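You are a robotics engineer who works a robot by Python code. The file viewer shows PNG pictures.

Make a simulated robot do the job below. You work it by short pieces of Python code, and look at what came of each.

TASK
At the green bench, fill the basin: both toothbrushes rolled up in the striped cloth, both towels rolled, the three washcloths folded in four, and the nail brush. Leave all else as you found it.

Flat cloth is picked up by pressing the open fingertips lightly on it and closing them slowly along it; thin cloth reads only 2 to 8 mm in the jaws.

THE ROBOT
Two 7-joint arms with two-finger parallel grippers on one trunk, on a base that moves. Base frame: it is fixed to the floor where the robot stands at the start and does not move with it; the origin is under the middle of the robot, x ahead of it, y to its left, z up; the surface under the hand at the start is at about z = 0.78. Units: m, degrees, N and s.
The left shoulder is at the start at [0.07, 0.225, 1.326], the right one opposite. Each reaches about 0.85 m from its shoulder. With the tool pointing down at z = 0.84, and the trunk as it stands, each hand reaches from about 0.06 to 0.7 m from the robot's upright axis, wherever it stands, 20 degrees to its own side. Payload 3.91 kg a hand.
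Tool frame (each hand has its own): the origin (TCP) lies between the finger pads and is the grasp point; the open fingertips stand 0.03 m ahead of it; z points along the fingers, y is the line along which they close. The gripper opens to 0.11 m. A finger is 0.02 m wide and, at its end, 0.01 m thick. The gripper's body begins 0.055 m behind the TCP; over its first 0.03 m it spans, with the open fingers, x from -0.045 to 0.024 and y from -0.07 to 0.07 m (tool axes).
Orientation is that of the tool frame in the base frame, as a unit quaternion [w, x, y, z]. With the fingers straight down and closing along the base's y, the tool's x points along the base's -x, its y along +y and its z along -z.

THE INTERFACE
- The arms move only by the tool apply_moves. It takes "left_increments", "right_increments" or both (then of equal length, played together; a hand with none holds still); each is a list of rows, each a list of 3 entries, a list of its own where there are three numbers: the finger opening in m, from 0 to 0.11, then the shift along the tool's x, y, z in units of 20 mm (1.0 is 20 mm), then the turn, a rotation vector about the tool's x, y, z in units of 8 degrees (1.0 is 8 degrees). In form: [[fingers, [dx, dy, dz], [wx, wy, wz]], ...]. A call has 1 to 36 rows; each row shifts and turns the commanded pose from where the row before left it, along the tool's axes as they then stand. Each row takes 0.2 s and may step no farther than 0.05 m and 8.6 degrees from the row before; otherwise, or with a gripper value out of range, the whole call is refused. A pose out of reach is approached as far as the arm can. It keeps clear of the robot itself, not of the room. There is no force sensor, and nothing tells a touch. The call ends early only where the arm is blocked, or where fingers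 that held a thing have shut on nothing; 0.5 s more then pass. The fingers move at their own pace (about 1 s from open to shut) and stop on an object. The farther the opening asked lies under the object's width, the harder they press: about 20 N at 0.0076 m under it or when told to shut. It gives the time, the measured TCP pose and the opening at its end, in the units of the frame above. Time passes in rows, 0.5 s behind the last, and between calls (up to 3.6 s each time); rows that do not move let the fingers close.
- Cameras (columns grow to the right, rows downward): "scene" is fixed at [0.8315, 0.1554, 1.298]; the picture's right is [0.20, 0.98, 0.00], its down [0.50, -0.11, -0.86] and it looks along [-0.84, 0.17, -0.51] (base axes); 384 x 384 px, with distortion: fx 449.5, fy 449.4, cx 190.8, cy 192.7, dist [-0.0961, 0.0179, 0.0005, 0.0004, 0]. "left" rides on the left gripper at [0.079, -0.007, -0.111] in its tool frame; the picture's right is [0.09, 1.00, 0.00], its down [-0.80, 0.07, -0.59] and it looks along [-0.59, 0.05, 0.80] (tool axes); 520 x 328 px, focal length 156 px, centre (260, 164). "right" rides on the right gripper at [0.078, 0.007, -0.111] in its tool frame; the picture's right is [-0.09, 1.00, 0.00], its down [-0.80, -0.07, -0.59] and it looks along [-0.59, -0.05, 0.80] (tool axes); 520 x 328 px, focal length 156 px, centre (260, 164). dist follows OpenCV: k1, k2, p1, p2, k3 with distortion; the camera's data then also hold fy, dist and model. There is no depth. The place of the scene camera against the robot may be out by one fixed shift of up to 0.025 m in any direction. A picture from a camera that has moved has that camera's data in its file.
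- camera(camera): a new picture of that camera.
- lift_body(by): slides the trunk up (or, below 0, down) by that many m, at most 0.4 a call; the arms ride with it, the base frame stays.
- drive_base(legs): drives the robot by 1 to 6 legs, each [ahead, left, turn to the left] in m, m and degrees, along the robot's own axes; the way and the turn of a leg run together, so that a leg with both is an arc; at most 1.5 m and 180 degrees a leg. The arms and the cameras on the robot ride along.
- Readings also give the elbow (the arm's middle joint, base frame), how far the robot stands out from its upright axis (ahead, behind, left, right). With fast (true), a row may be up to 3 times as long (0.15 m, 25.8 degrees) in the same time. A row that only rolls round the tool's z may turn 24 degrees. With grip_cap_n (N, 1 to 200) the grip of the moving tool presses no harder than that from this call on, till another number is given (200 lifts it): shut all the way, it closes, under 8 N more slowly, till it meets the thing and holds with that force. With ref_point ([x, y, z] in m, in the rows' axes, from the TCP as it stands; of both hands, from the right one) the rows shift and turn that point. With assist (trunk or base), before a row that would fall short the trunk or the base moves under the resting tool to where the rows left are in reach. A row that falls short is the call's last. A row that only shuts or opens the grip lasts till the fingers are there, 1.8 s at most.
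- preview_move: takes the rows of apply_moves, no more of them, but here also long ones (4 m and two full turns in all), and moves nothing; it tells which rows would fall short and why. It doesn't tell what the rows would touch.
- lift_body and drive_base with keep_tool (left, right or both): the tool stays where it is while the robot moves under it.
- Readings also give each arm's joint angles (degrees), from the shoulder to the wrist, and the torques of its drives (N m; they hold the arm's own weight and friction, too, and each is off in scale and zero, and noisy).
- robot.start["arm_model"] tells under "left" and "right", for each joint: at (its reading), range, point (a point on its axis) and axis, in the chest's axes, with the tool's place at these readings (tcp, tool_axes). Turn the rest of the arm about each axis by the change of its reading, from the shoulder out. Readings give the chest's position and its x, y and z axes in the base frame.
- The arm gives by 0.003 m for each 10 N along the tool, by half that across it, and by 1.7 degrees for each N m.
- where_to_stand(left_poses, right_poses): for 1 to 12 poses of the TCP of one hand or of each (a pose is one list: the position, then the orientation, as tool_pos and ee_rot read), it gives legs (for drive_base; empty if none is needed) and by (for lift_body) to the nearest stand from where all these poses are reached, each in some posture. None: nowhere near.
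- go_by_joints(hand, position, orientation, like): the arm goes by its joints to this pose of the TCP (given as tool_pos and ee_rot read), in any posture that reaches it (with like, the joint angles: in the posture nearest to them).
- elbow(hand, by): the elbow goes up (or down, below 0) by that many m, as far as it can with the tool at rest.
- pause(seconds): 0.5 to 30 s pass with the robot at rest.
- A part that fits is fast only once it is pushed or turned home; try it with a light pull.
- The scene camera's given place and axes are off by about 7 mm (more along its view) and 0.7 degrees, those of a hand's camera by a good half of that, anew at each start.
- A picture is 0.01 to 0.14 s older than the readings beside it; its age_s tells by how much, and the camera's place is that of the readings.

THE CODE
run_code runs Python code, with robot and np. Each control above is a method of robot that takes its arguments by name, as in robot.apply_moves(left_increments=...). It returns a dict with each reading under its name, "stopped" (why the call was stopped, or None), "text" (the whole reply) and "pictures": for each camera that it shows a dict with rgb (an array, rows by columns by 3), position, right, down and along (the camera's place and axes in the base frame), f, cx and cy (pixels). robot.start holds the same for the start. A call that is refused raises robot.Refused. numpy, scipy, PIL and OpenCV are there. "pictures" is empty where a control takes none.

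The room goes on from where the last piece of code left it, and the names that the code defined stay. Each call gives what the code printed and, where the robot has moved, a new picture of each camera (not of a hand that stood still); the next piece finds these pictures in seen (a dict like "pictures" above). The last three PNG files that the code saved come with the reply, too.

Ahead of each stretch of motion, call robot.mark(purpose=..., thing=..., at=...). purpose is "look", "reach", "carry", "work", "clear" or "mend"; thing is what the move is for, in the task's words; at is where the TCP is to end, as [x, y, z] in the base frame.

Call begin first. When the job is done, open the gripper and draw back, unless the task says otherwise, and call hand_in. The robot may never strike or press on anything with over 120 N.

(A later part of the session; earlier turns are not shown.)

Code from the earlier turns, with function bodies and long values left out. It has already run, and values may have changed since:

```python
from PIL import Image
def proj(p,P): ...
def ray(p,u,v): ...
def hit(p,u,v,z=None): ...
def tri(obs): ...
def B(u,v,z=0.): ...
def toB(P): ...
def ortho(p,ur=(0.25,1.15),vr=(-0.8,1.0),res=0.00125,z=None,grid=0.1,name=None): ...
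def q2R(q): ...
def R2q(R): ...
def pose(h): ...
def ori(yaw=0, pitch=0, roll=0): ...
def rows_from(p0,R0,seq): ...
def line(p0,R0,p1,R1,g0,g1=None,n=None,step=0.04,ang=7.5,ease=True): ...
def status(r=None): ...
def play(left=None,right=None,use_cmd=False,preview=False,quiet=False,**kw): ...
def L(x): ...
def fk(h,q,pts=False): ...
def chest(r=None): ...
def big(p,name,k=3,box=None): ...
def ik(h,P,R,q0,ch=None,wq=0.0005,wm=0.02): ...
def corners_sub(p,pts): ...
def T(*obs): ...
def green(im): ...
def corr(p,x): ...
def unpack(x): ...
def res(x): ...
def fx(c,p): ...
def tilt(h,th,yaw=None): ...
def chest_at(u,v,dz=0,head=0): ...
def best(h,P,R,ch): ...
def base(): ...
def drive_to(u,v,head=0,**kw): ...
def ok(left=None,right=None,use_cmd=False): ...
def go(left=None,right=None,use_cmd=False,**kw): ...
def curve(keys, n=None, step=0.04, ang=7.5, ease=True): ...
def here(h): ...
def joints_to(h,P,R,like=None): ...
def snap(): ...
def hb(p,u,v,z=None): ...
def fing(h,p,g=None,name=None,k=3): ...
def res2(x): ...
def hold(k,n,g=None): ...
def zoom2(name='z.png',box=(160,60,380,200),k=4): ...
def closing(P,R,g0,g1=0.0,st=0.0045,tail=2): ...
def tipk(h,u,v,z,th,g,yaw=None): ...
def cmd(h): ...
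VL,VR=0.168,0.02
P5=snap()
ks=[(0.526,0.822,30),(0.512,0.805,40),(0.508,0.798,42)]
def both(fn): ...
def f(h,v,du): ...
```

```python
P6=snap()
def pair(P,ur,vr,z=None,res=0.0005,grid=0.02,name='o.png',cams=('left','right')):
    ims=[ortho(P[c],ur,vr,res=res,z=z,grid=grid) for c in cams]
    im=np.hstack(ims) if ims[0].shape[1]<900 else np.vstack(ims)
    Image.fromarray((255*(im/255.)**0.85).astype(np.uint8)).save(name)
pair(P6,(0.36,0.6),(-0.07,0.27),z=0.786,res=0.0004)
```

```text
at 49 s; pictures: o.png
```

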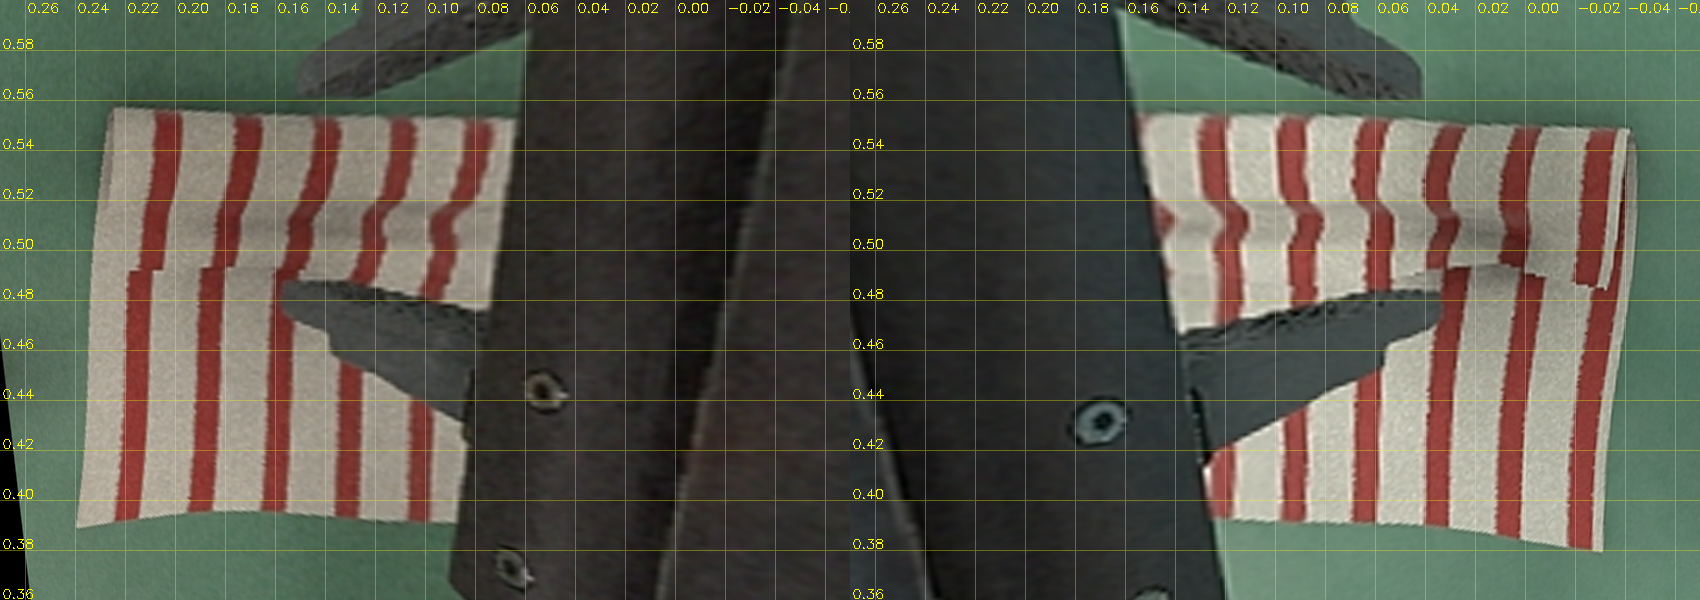

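```python
def ck(h,u,v,z,th,g,d=0.008,yaw=None):
    # pose with the roll's centre at (u,v,z), fingertips d beyond that centre
    R=tilt(h,th,yaw); return (B(u,v,z)-R.apply([0,0,0.03-d]),R,g)
def arc(h,v,a,b,g0,g1=None,n=None,d=0.008,d1=None):
    # a,b = (u,z,th)
    g1=g0 if g1 is None else g1; d1=d if d1 is None else d1
    n=n or int(np.ceil(abs(b[2]-a[2])/7.2*1.15)); out=[]
    for i in range(1,n+1):
        t=i/n; t=0.65*t+0.35*(3*t*t-2*t**3); x=np.array(a)+(np.array(b)-np.array(a))*t
        out.append(ck(h,x[0],v,x[1],x[2],g0+(g1-g0)*t,d+(d1-d)*t))
    return out
VV={'left':0.16,'right':0.03}
def test(h):
    s=curve([here(h),ck(h,0.535,VV[h],0.791,0,0.09)],n=4)
    s+=arc(h,VV[h],(0.535,0.791,0),(0.52,0.82,60),0.02,n=9)
    s+=arc(h,VV[h],(0.52,0.82,60),(0.52,0.82,-30),0.02,n=12)+arc(h,VV[h],(0.52,0.82,-30),(0.52,0.82,60),0.02,n=11)
    return s
print(ok(test('left'),test('right')))
```

```text
True
at 49 s; pictures: scene
```

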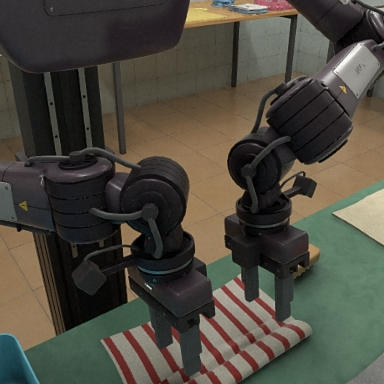

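```python
robot.mark(purpose='work',thing='roll the toothbrushes up in the striped cloth',at=L(B(0.535,0.16,0.813)))
ZC={'left':0.8121,'right':0.8111}   # TCP height at which the tips touch one thin layer
def f(h,u):
    s=curve([here(h),(B(u,VV[h],0.84),tilt(h,0),0.095),(B(u,VV[h],ZC[h]+0.001),tilt(h,0),0.095)],n=7)
    s+=hold(s[-1],1)+closing(*s[-1],g1=0.012,st=0.009,tail=3)
    return s
r=go(f('left',0.536),f('right',0.534),grip_cap_n=9)
```

```text
left uvz [0.5359 0.1597 0.8131] z-axis [-0. -0. -1.] y-axis [ 1. -0. -0.] w 0.0262 j [51.9, 28.3, -88.4, 89.4, -70.7, -32.7, 55.1]
right uvz [0.5344 0.0306 0.8126] z-axis [-0.  0. -1.] y-axis [-1.  0.  0.] w 0.0262 j [-3.3, 1.8, -27.3, 93.7, -15.4, -89.7, -47.7]
t 61.7 base uv [0.152 0.08 ] head -0.4 chest z 1.325 stopped None
at 62 s; pictures: scene, right, left
```

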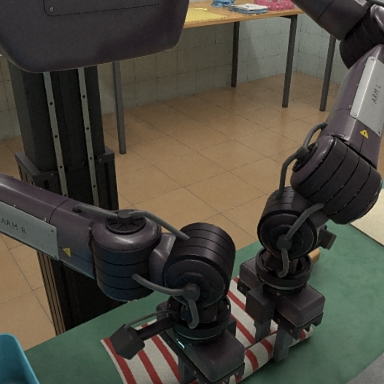

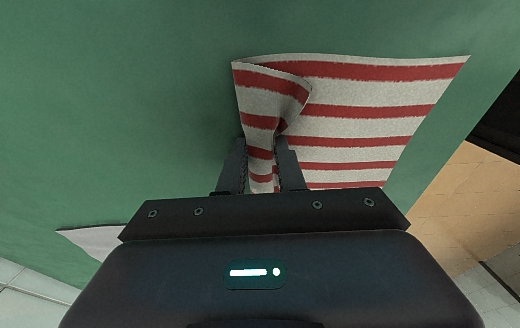

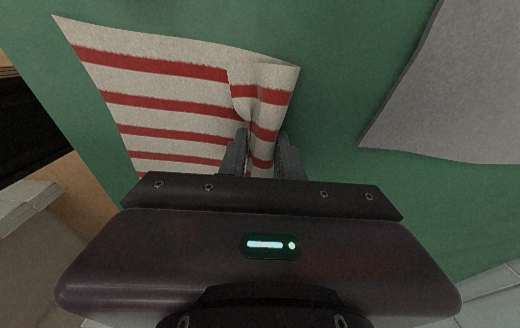

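```python
zoom2(); big(seen['scene'],'s.png',k=5,box=(80,230,384,384))
```

```text
at 62 s; pictures: z.png, s.png
```

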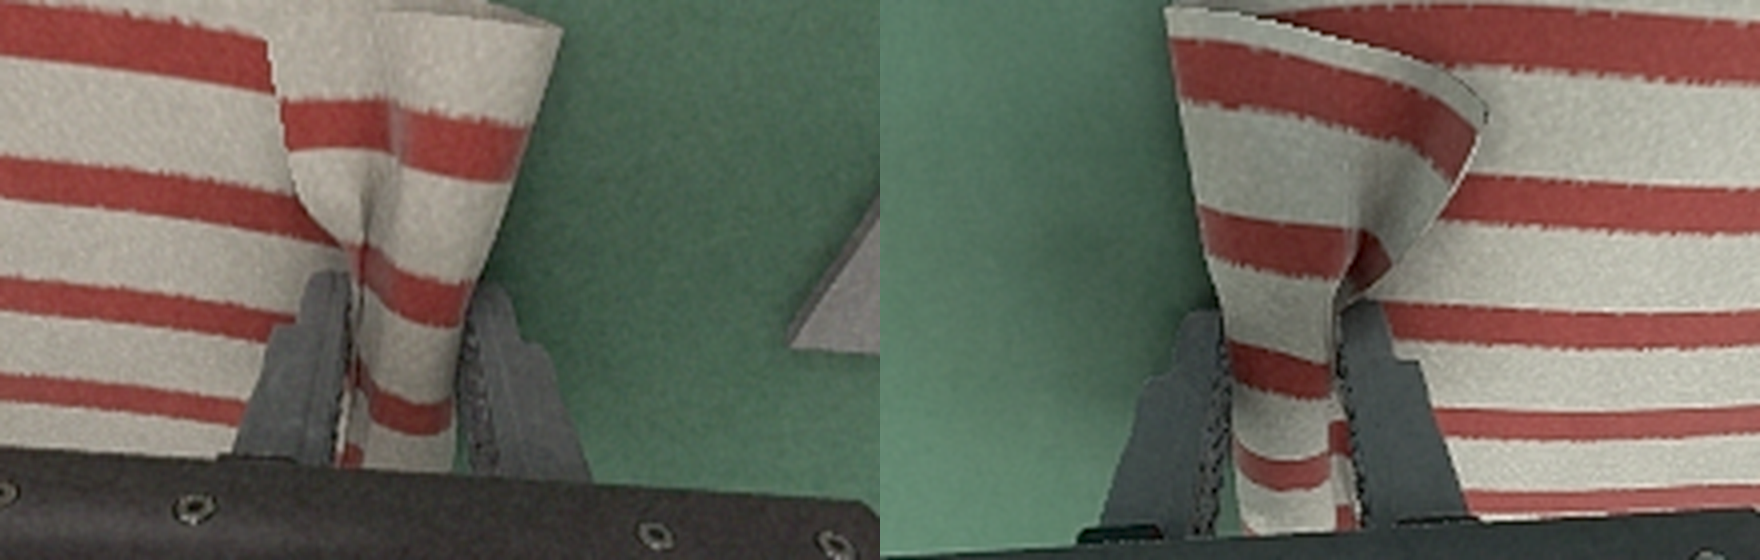

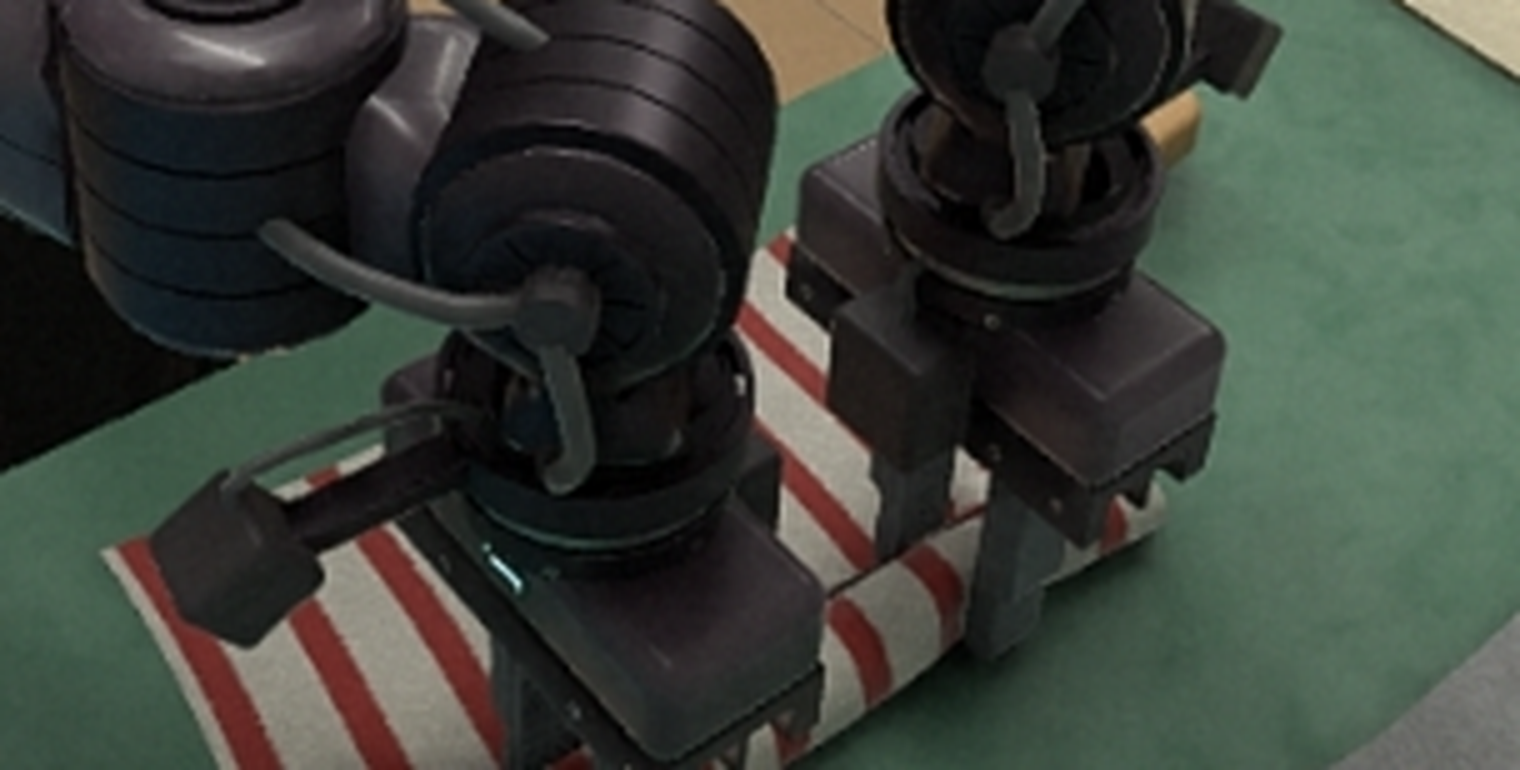

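```python
gs=0.012
UC,ZCN=0.522,0.817
def f(h,u):
    return arc(h,VV[h],(u,0.7925,0),(UC,ZCN,60),gs,d=0.01,n=10)
l=f('left',0.536); rr=f('right',0.534)
rr+=hold(rr[-1],3,0.042)+arc('right',VV['right'],(UC,ZCN,60),(UC,ZCN,-30),0.042,d=0.01,d1=0.014)
r=go(l,rr,use_cmd=True)
```

```text
STOPPED stopped in row 10 (left hand): the held thing left the tool; the commanded pose is now the measured one in chunk 0
left uvz [0.5053 0.1596 0.8267] z-axis [ 0.85  0.   -0.52] y-axis [0.52 0.   0.85] w 0.014 j [67.9, 7.5, -147.1, 103.4, -24.6, -92.2, 81.4]
right uvz [0.5057 0.031  0.8273] z-axis [ 0.86  0.01 -0.52] y-axis [-0.52 -0.   -0.86] w 0.0119 j [17.1, 22.6, -104.1, 90.9, 80.9, -43.0, -59.1]
t 64.7 base uv [0.152 0.08 ] head -0.4 chest z 1.3253 stopped stopped in row 10 (left hand): the held thing left the tool; the commanded pose is now the measured one
Traceback (most recent call last):
  File "code39", line 8, in <module>
    r=go(l,rr,use_cmd=True)
  File "code15", line 23, in go
    if r['stopped']: raise Exception('stopped: '+str(r['stopped']))
                     ^^^^^^^^^^^^^^^^^^^^^^^^^^^^^^^^^^^^^^^^^^^^^^
Exception: stopped: stopped in row 10 (left hand): the held thing left the tool; the commanded pose is now the measured one
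at 65 s; pictures: scene, right, left
```

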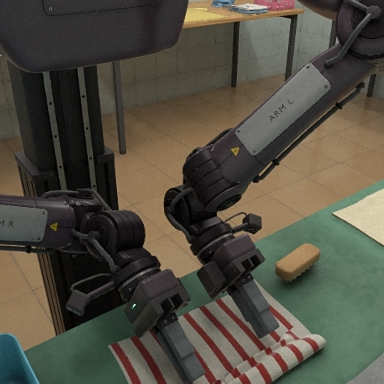

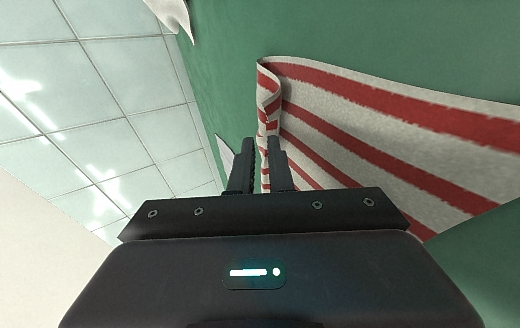

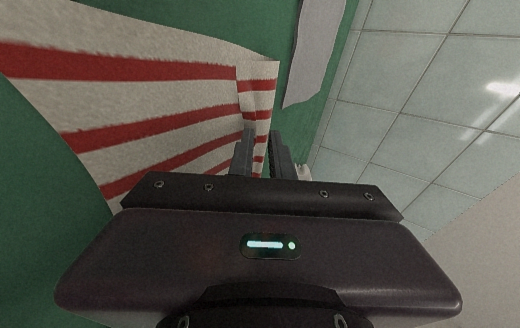

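```python
zoom2(box=(150,30,390,200),k=3); big(seen['scene'],'s.png',k=5,box=(80,230,384,384))
```

```text
at 65 s; pictures: z.png, s.png
```

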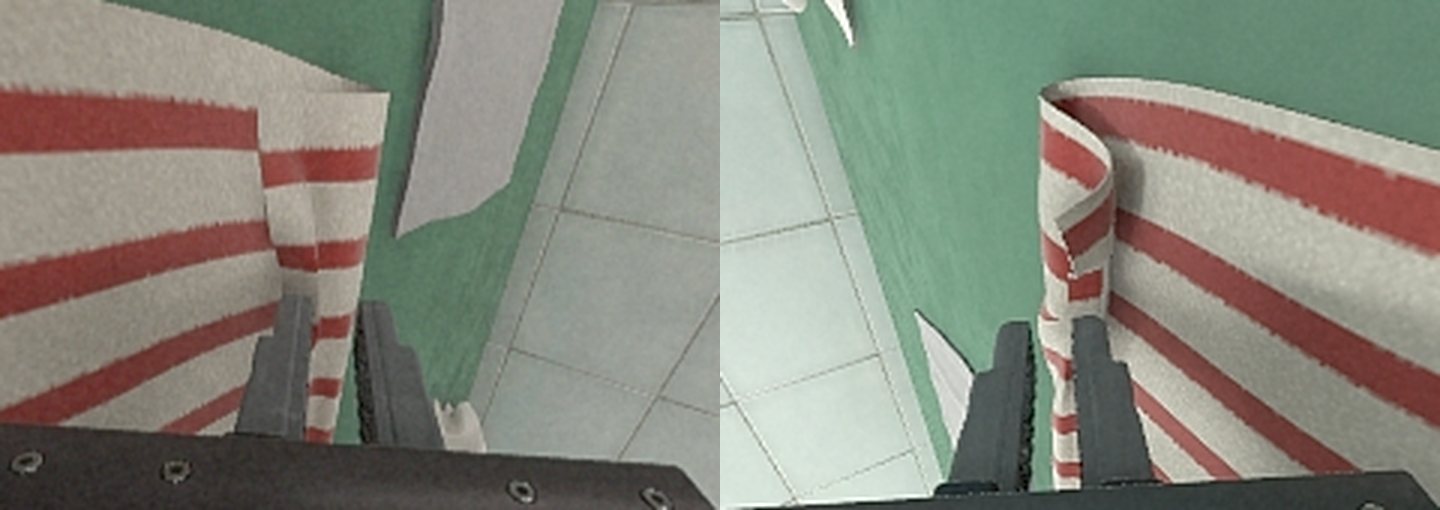

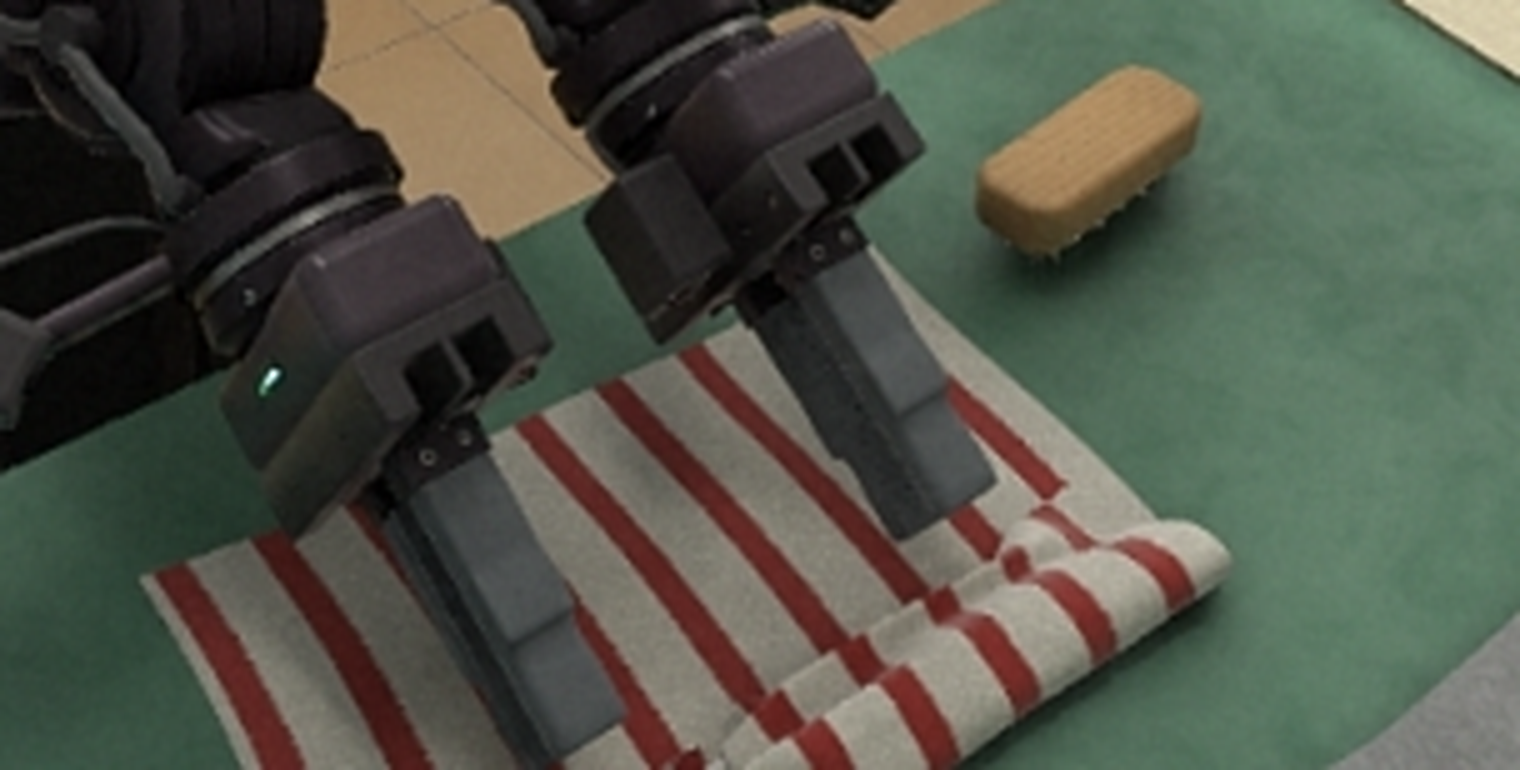

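```python
P7=snap()
ims=[ortho(P7[c],(0.36,0.62),(-0.07,0.27),res=0.0006,z=0.783,grid=0.02) for c in ('left','right','scene')]
Image.fromarray(np.hstack(ims)).save('o.png')
```

```text
at 65 s; pictures: o.png
```

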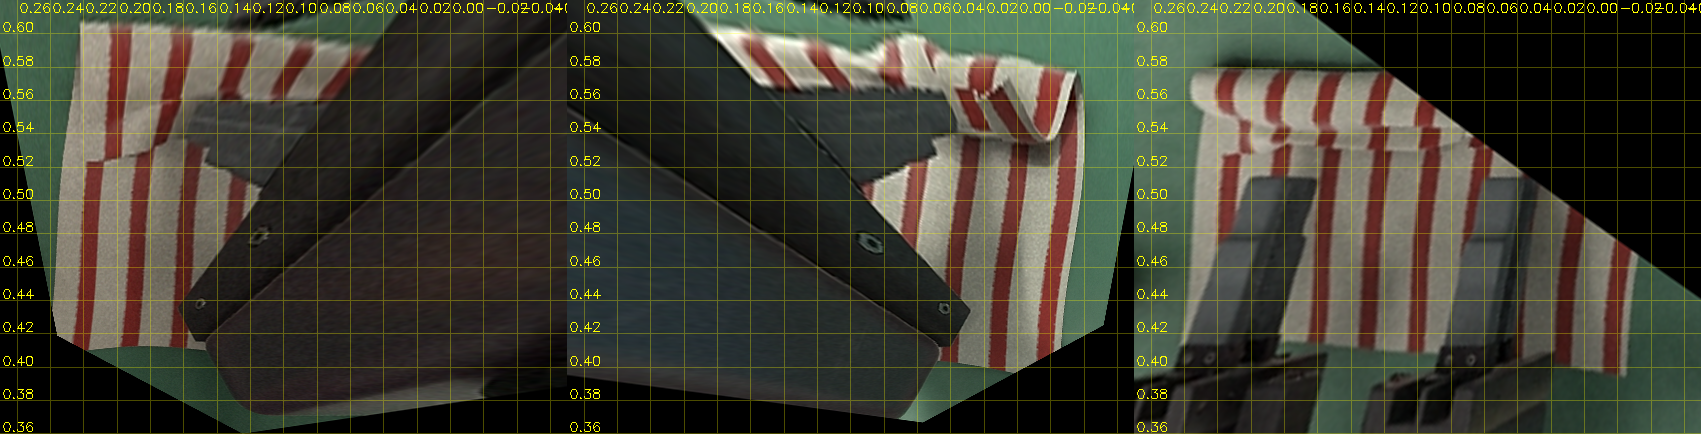

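```python
robot.mark(purpose='mend',thing='wrap the free end of the striped cloth over the toothbrushes',at=L(B(0.433,0.168,0.81)))
VV={'left':0.168,'right':0.022}
def f(h,u):
    s=curve([here(h),(B(0.47,VV[h],0.85),tilt(h,30),0.032),(B(u+0.003,VV[h],0.84),tilt(h,3),0.032),(B(u,VV[h],0.822),tilt(h,0),0.032)],n=12)
    s+=line(*s[-1][:2],B(u,VV[h],ZC[h]-0.002),tilt(h,0),0.032,n=3)
    return s
l,rr=f('left',0.433),f('right',0.423)
r=go(l,rr,grip_cap_n=200)
```

```text
left uvz [0.4329 0.1688 0.8118] z-axis [ 0.  0. -1.] y-axis [ 1. -0.  0.] w 0.0316 j [52.9, 33.4, -101.6, 106.6, -65.7, -38.6, 68.3]
right uvz [0.4223 0.0226 0.8111] z-axis [-0. -0. -1.] y-axis [-1. -0.  0.] w 0.0321 j [-15.2, 13.9, -46.3, 107.9, 32.9, -86.9, -75.6]
t 68.6 base uv [0.152 0.08 ] head -0.4 chest z 1.3261 stopped None
at 69 s; pictures: scene, right, left
```

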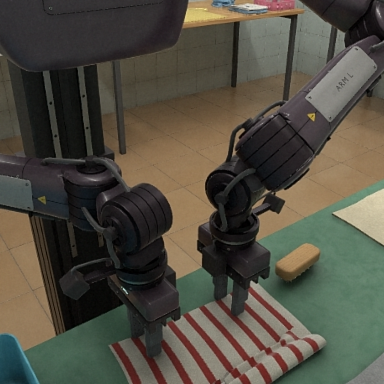

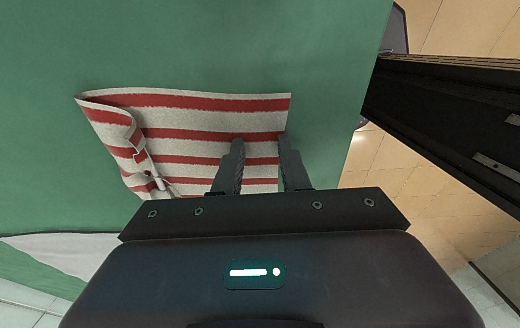

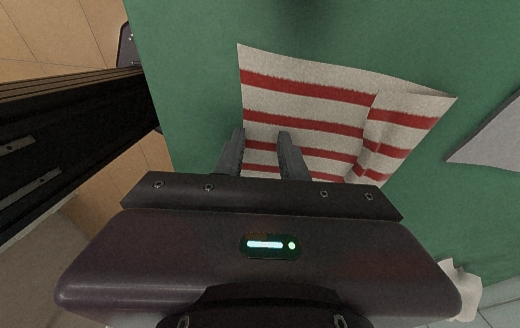

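```python
big(seen['right'],'a.png',k=7,box=(60,80,320,210)); big(seen['left'],'b.png',k=7,box=(210,70,470,200))
```

```text
at 69 s; pictures: a.png, b.png
```

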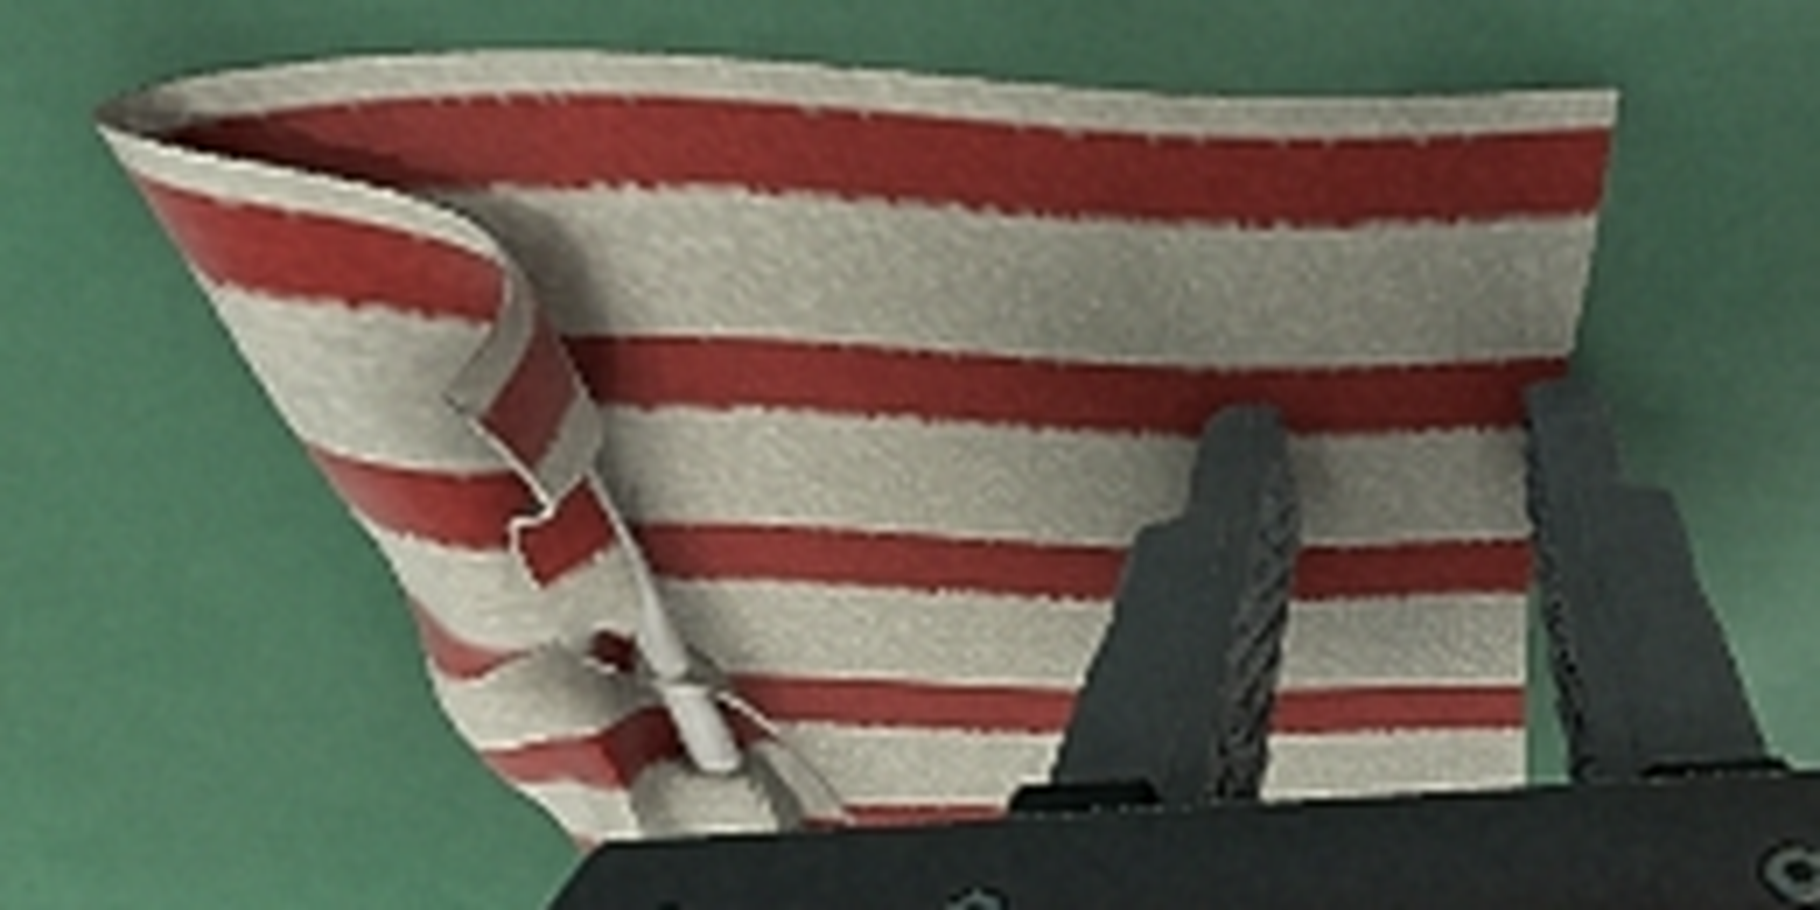

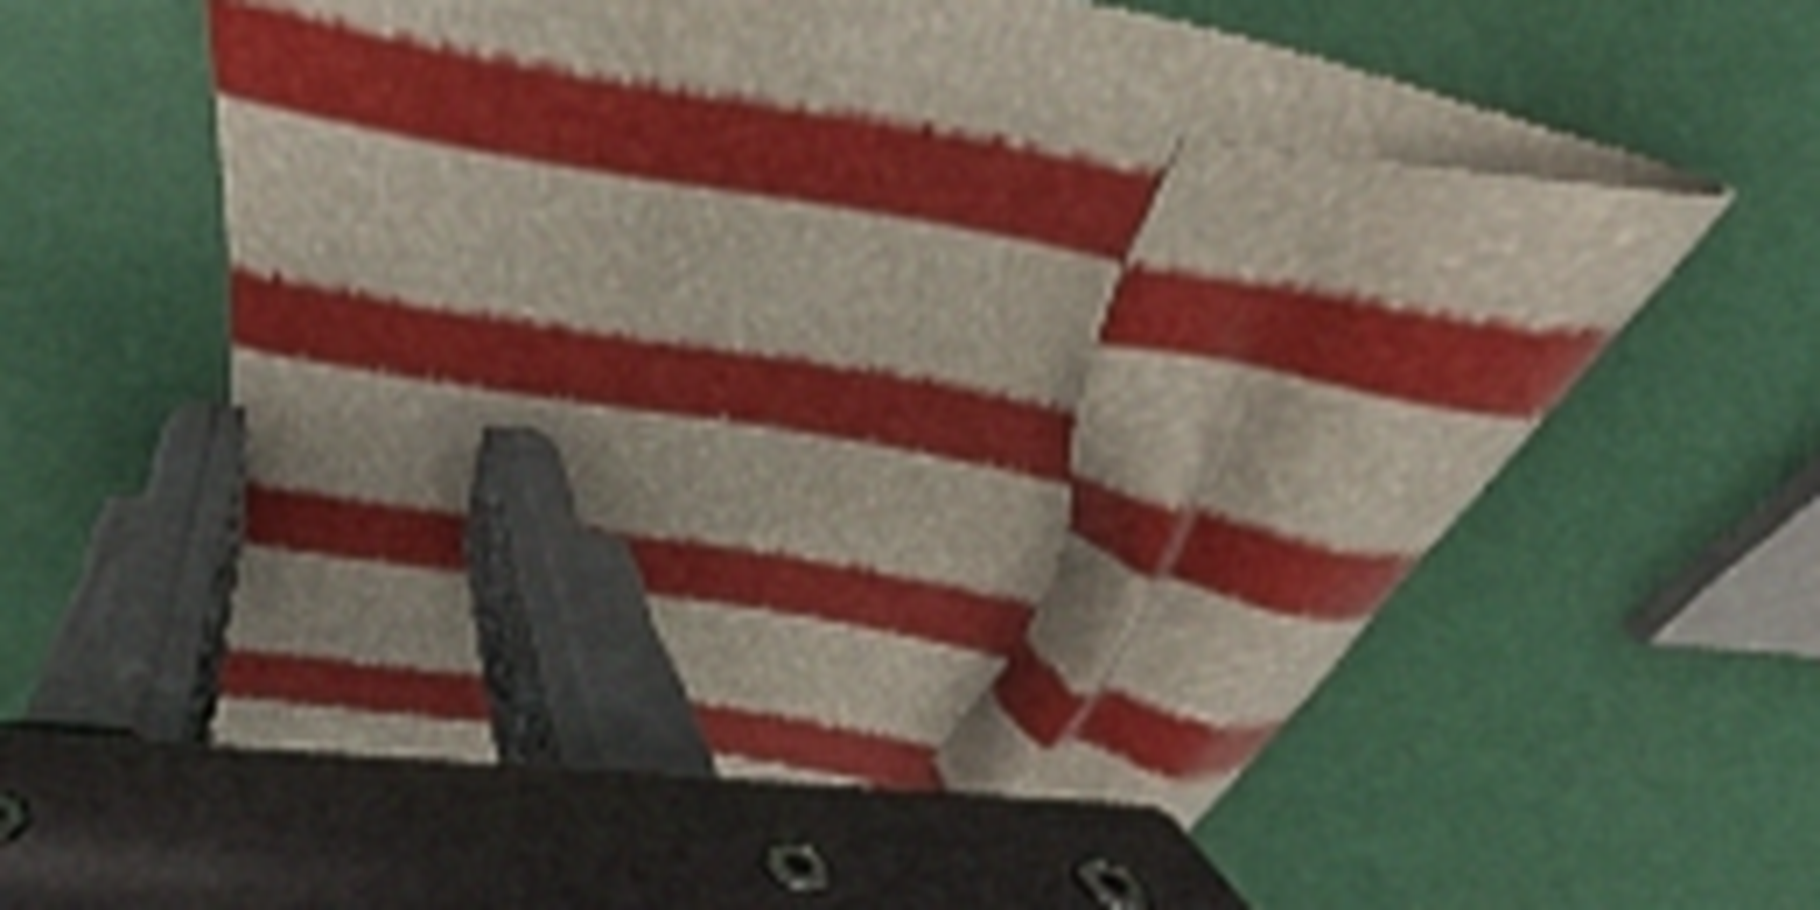

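```python
P8=snap()
fr=[robot.camera(camera='right')['pictures']['right']['rgb'].astype(float) for i in range(4)]
av=np.mean(fr,0); im=Image.fromarray((255*(av/255)**0.8).astype(np.uint8)).crop((95,110,200,205)).resize((105*12,95*12),Image.BICUBIC); im.save('a.png')
big(seen['scene'],'s.png',k=10,box=(190,320,340,384))
for uv in ((144,148),(153,170),(157,177),(163,189)): print(hb(P8['right'],*uv,0.79),hb(P8['right'],*uv,0.80))
```

```text
[0.5343 0.0124 0.79  ] [0.525  0.0072 0.8   ]
[0.5393 0.0395 0.79  ] [0.5296 0.0321 0.8   ]
[0.5398 0.0495 0.79  ] [0.5301 0.0414 0.8   ]
[0.5419 0.0683 0.79  ] [0.532  0.0587 0.8   ]
at 75 s; pictures: a.png, s.png
```

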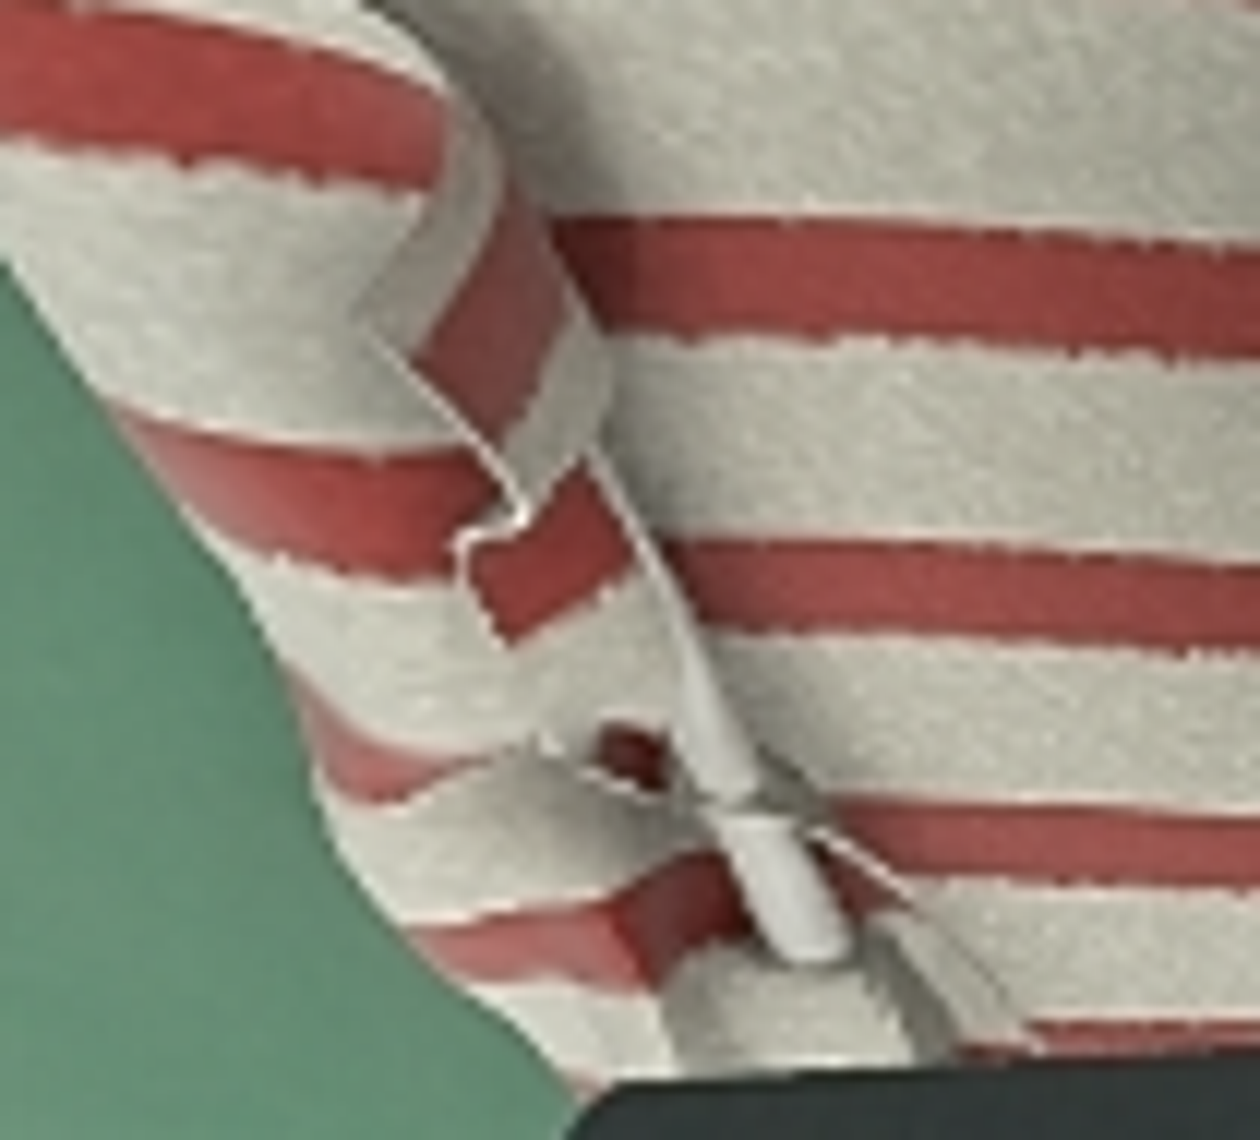

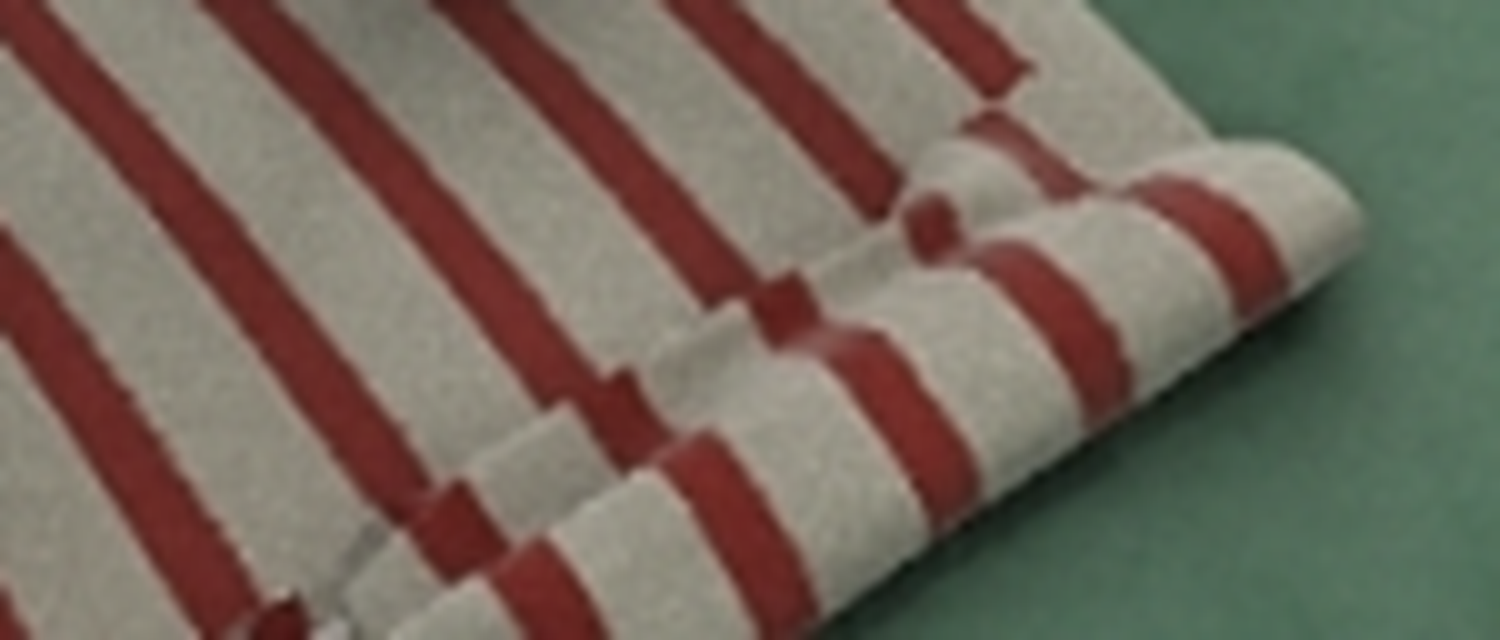

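```python
robot.mark(purpose='work',thing='wrap the free end of the striped cloth over the toothbrushes',at=L(B(0.6,0.168,0.83)))
l=closing(*cmd('left'),st=0.0065,tail=1); rr=closing(*cmd('right'),st=0.0065,tail=1)
r=go(l,rr,use_cmd=True)
```

```text
left uvz [0.4323 0.1682 0.8119] z-axis [ 0.  0. -1.] y-axis [ 1. -0.  0.] w 0.007 j [52.9, 33.2, -101.7, 106.7, -65.9, -38.9, 68.5]
right uvz [0.4225 0.0226 0.8111] z-axis [ 0.  0. -1.] y-axis [-1. -0. -0.] w 0.007 j [-15.3, 13.9, -46.2, 108.0, 32.7, -86.8, -75.6]
t 87.5 base uv [0.152 0.08 ] head -0.4 chest z 1.3258 stopped None
at 88 s; pictures: scene, right, left
```

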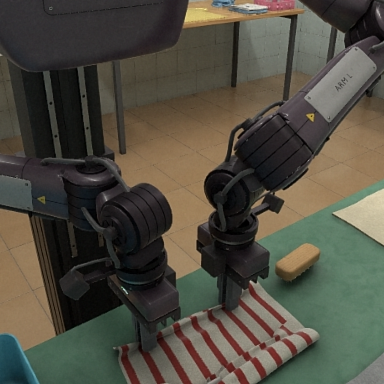

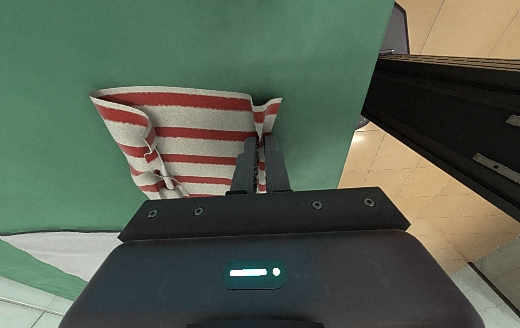

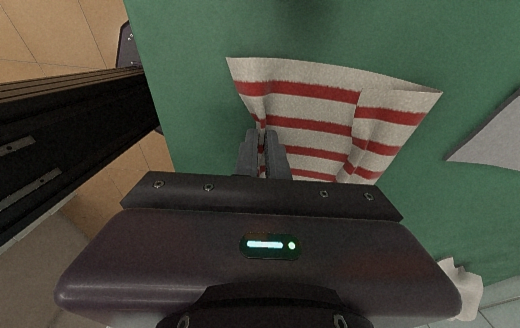

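```python
ks=[(0.446,0.822,0),(0.485,0.860,-3),(0.53,0.871,-8),(0.574,0.849,-14),(0.595,0.814,-20),(0.598,0.797,-22)]
def f(h,du):
    s=curve([cmd(h)]+[tipk(h,u+du,VV[h],z,t,0) for u,z,t in ks],n=16)
    s+=hold(s[-1],1)+hold(s[-1],2,0.024)
    s+=curve([s[-1],tipk(h,0.607+du,VV[h],0.818,-20,0.024),tipk(h,0.58+du,VV[h],0.845,-8,0.05)],n=6)
    return s
l,rr=f('left',0.005),f('right',-0.005)
r=go(l,rr,use_cmd=True)
```

```text
PREVIEW: right hand would fall short: row 15 (row 15: the arm would meet the robot's body; short by 0.013 m and 2.0 degrees; another posture of the arm reaches the last pose; with assist the robot looks for a place from which the rows are in reach)
Traceback (most recent call last):
  File "code46", line 9, in <module>
    r=go(l,rr,use_cmd=True)
  File "code15", line 21, in go
    if not ok(left,right,use_cmd): raise Exception('not in reach')
                                   ^^^^^^^^^^^^^^^^^^^^^^^^^^^^^^^
Exception: not in reach
at 92 s; pictures: scene
```

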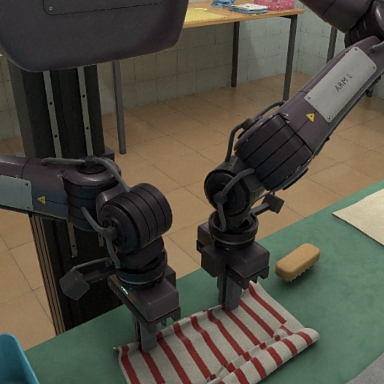

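```python
P9=snap(); zoom2(box=(150,30,390,200),k=3); big(seen['scene'],'s.png',k=5,box=(80,230,384,384)); pair(P9,(0.46,0.7),(-0.07,0.27),z=0.79,res=0.0004)
```

```text
at 92 s; pictures: z.png, s.png, o.png
```

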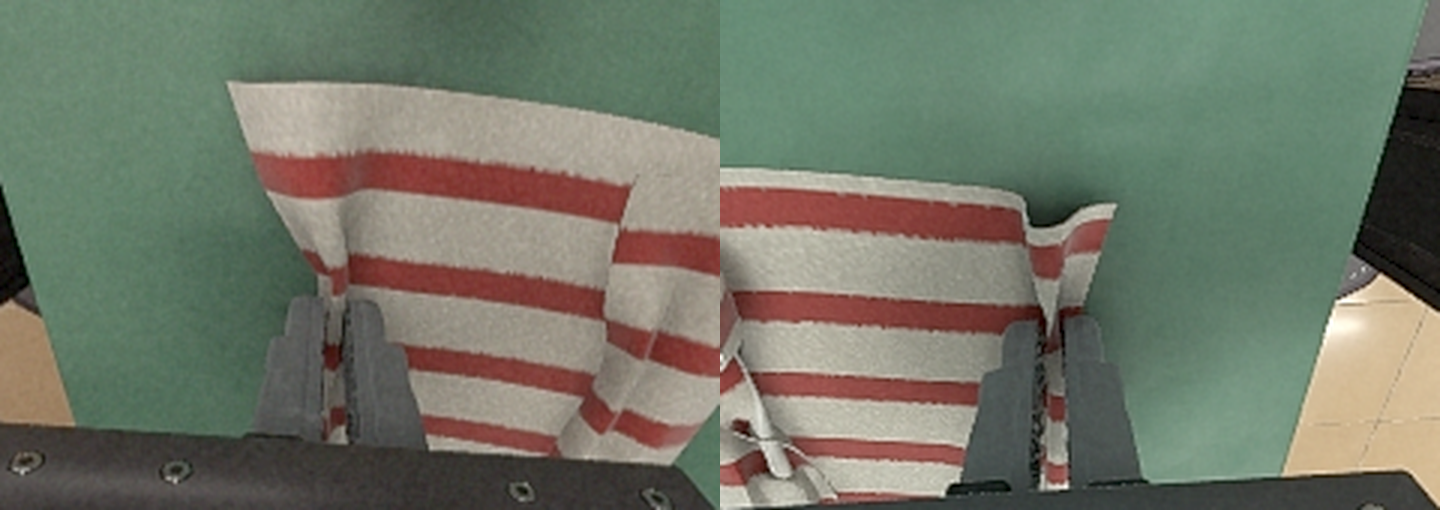

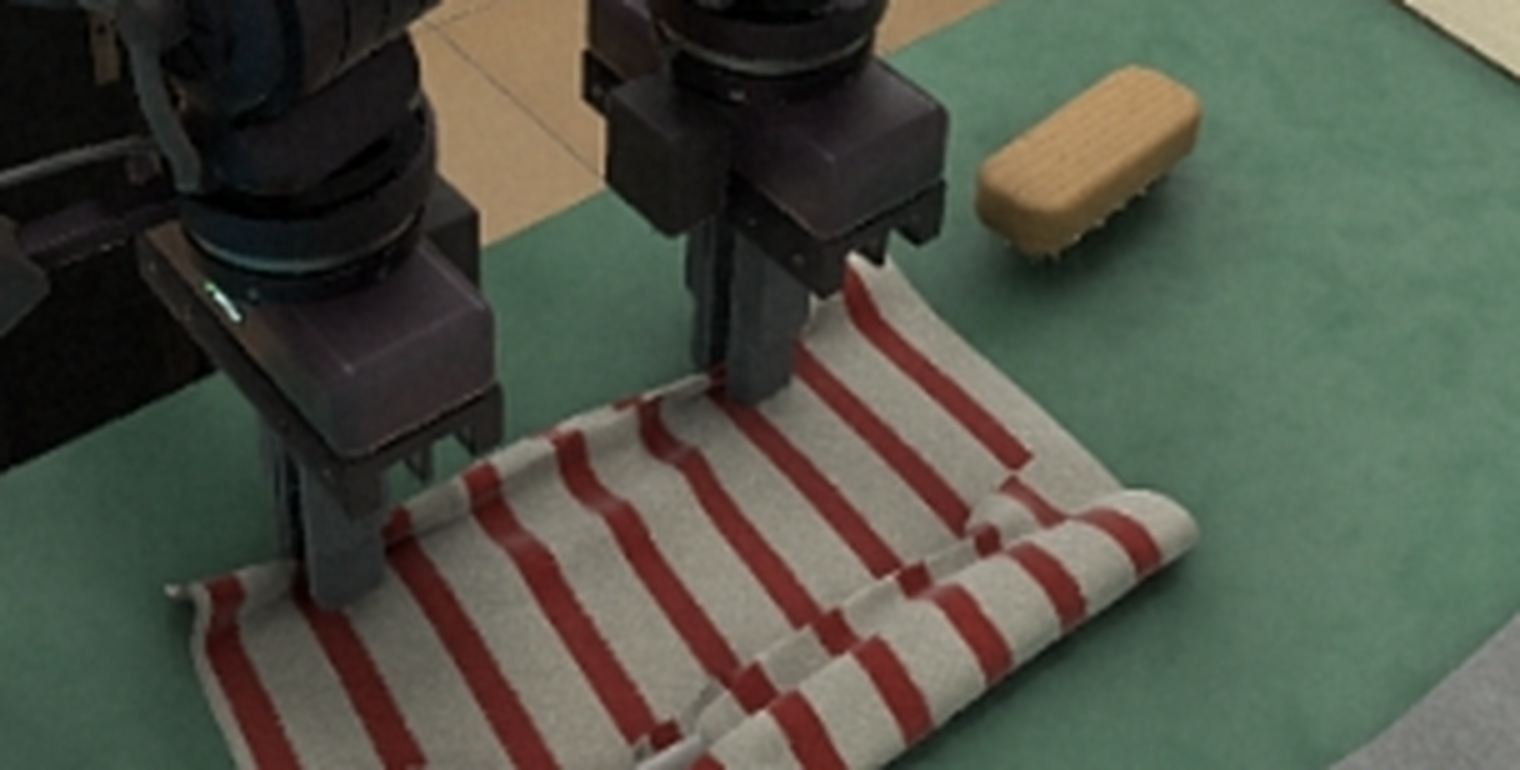

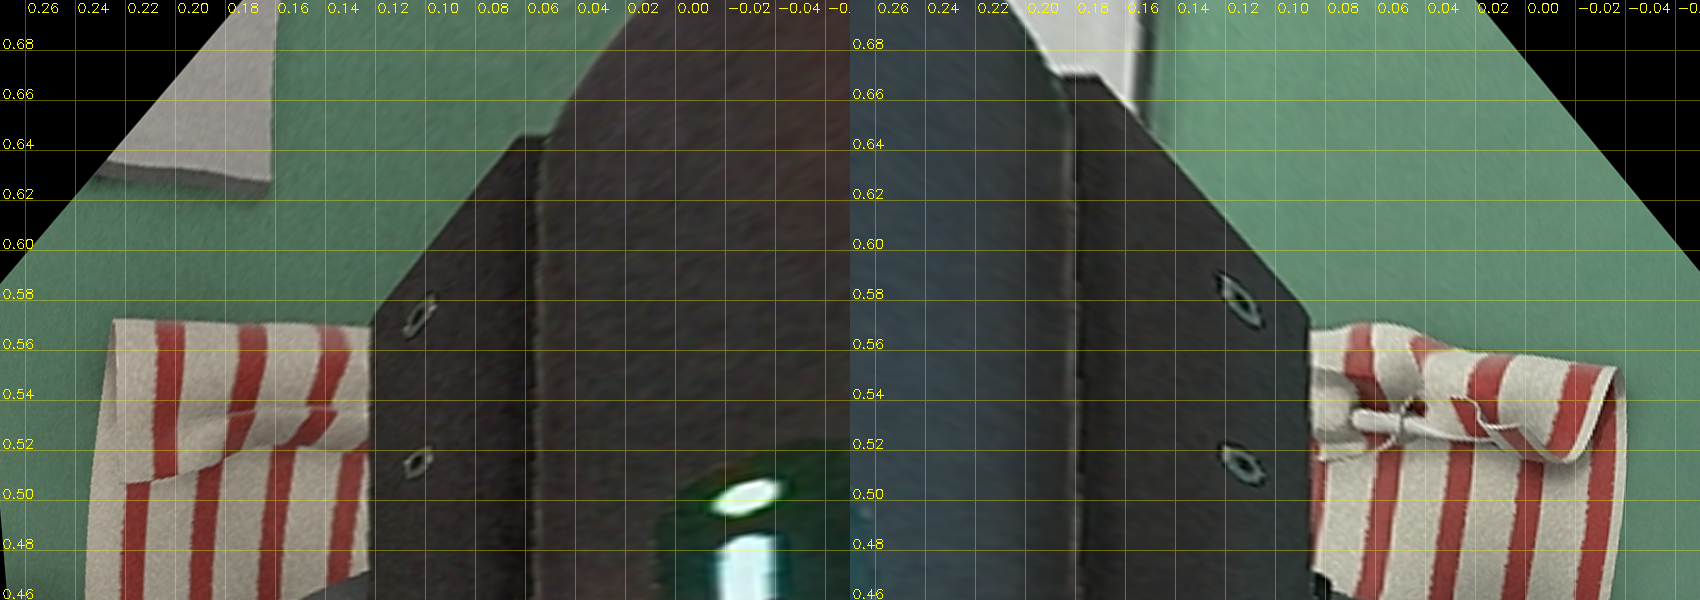

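```python
for T_ in (16,12,8,0):
    ks=[(0.446,0.822,0),(0.485,0.860,0),(0.53,0.871,-0.2*T_),(0.574,0.849,-0.5*T_),(0.595,0.814,-0.9*T_),(0.598,0.796,-T_)]
    def f(h,du):
        s=curve([cmd(h)]+[tipk(h,u+du,VV[h],z,t,0) for u,z,t in ks],n=16)
        s+=hold(s[-1],1)+hold(s[-1],2,0.024)
        s+=curve([s[-1],tipk(h,0.604+du,VV[h],0.818,-0.8*T_,0.024),tipk(h,0.575+du,VV[h],0.845,0,0.05)],n=6)
        return s
    l,rr=f('left',0.005),f('right',-0.005)
    if ok(l,rr,True): break
print(T_)
r=go(l,rr,use_cmd=True)
```

```text
PREVIEW: right hand would fall short: row 16 (row 16: the arm would meet the robot's body; short by 0.007 m and 1.0 degrees; another posture of the arm reaches the last pose; with assist the robot looks for a place from which the rows are in reach)
12
left uvz [0.5802 0.1685 0.8748] z-axis [-0.  0. -1.] y-axis [ 1. -0. -0.] w 0.0502 j [76.2, 26.6, -107.7, 93.2, -66.9, -13.7, 66.2]
right uvz [0.5701 0.0224 0.8746] z-axis [-0.  0. -1.] y-axis [-1. -0.  0.] w 0.05 j [4.0, 2.4, -34.7, 97.4, 26.3, -100.0, -82.0]
t 103.5 base uv [0.152 0.08 ] head -0.4 chest z 1.3252 stopped None
at 104 s; pictures: scene, right, left
```

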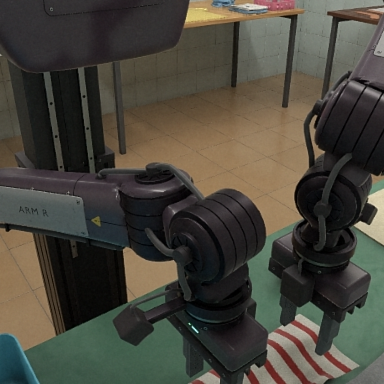

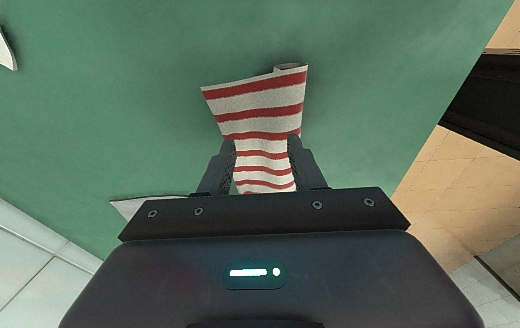

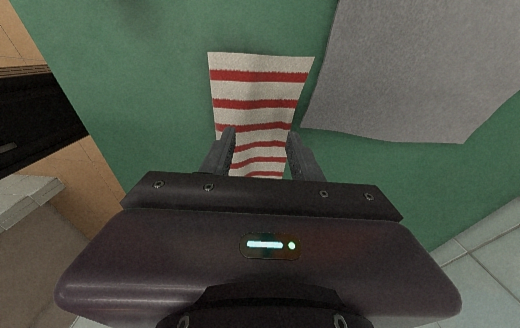

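```python
P9=snap(); zoom2(box=(150,30,390,200),k=3); big(seen['scene'],'s.png',k=5,box=(80,230,384,384)); pair(P9,(0.46,0.7),(-0.07,0.27),z=0.79,res=0.0004)
```

```text
at 104 s; pictures: z.png, s.png, o.png
```

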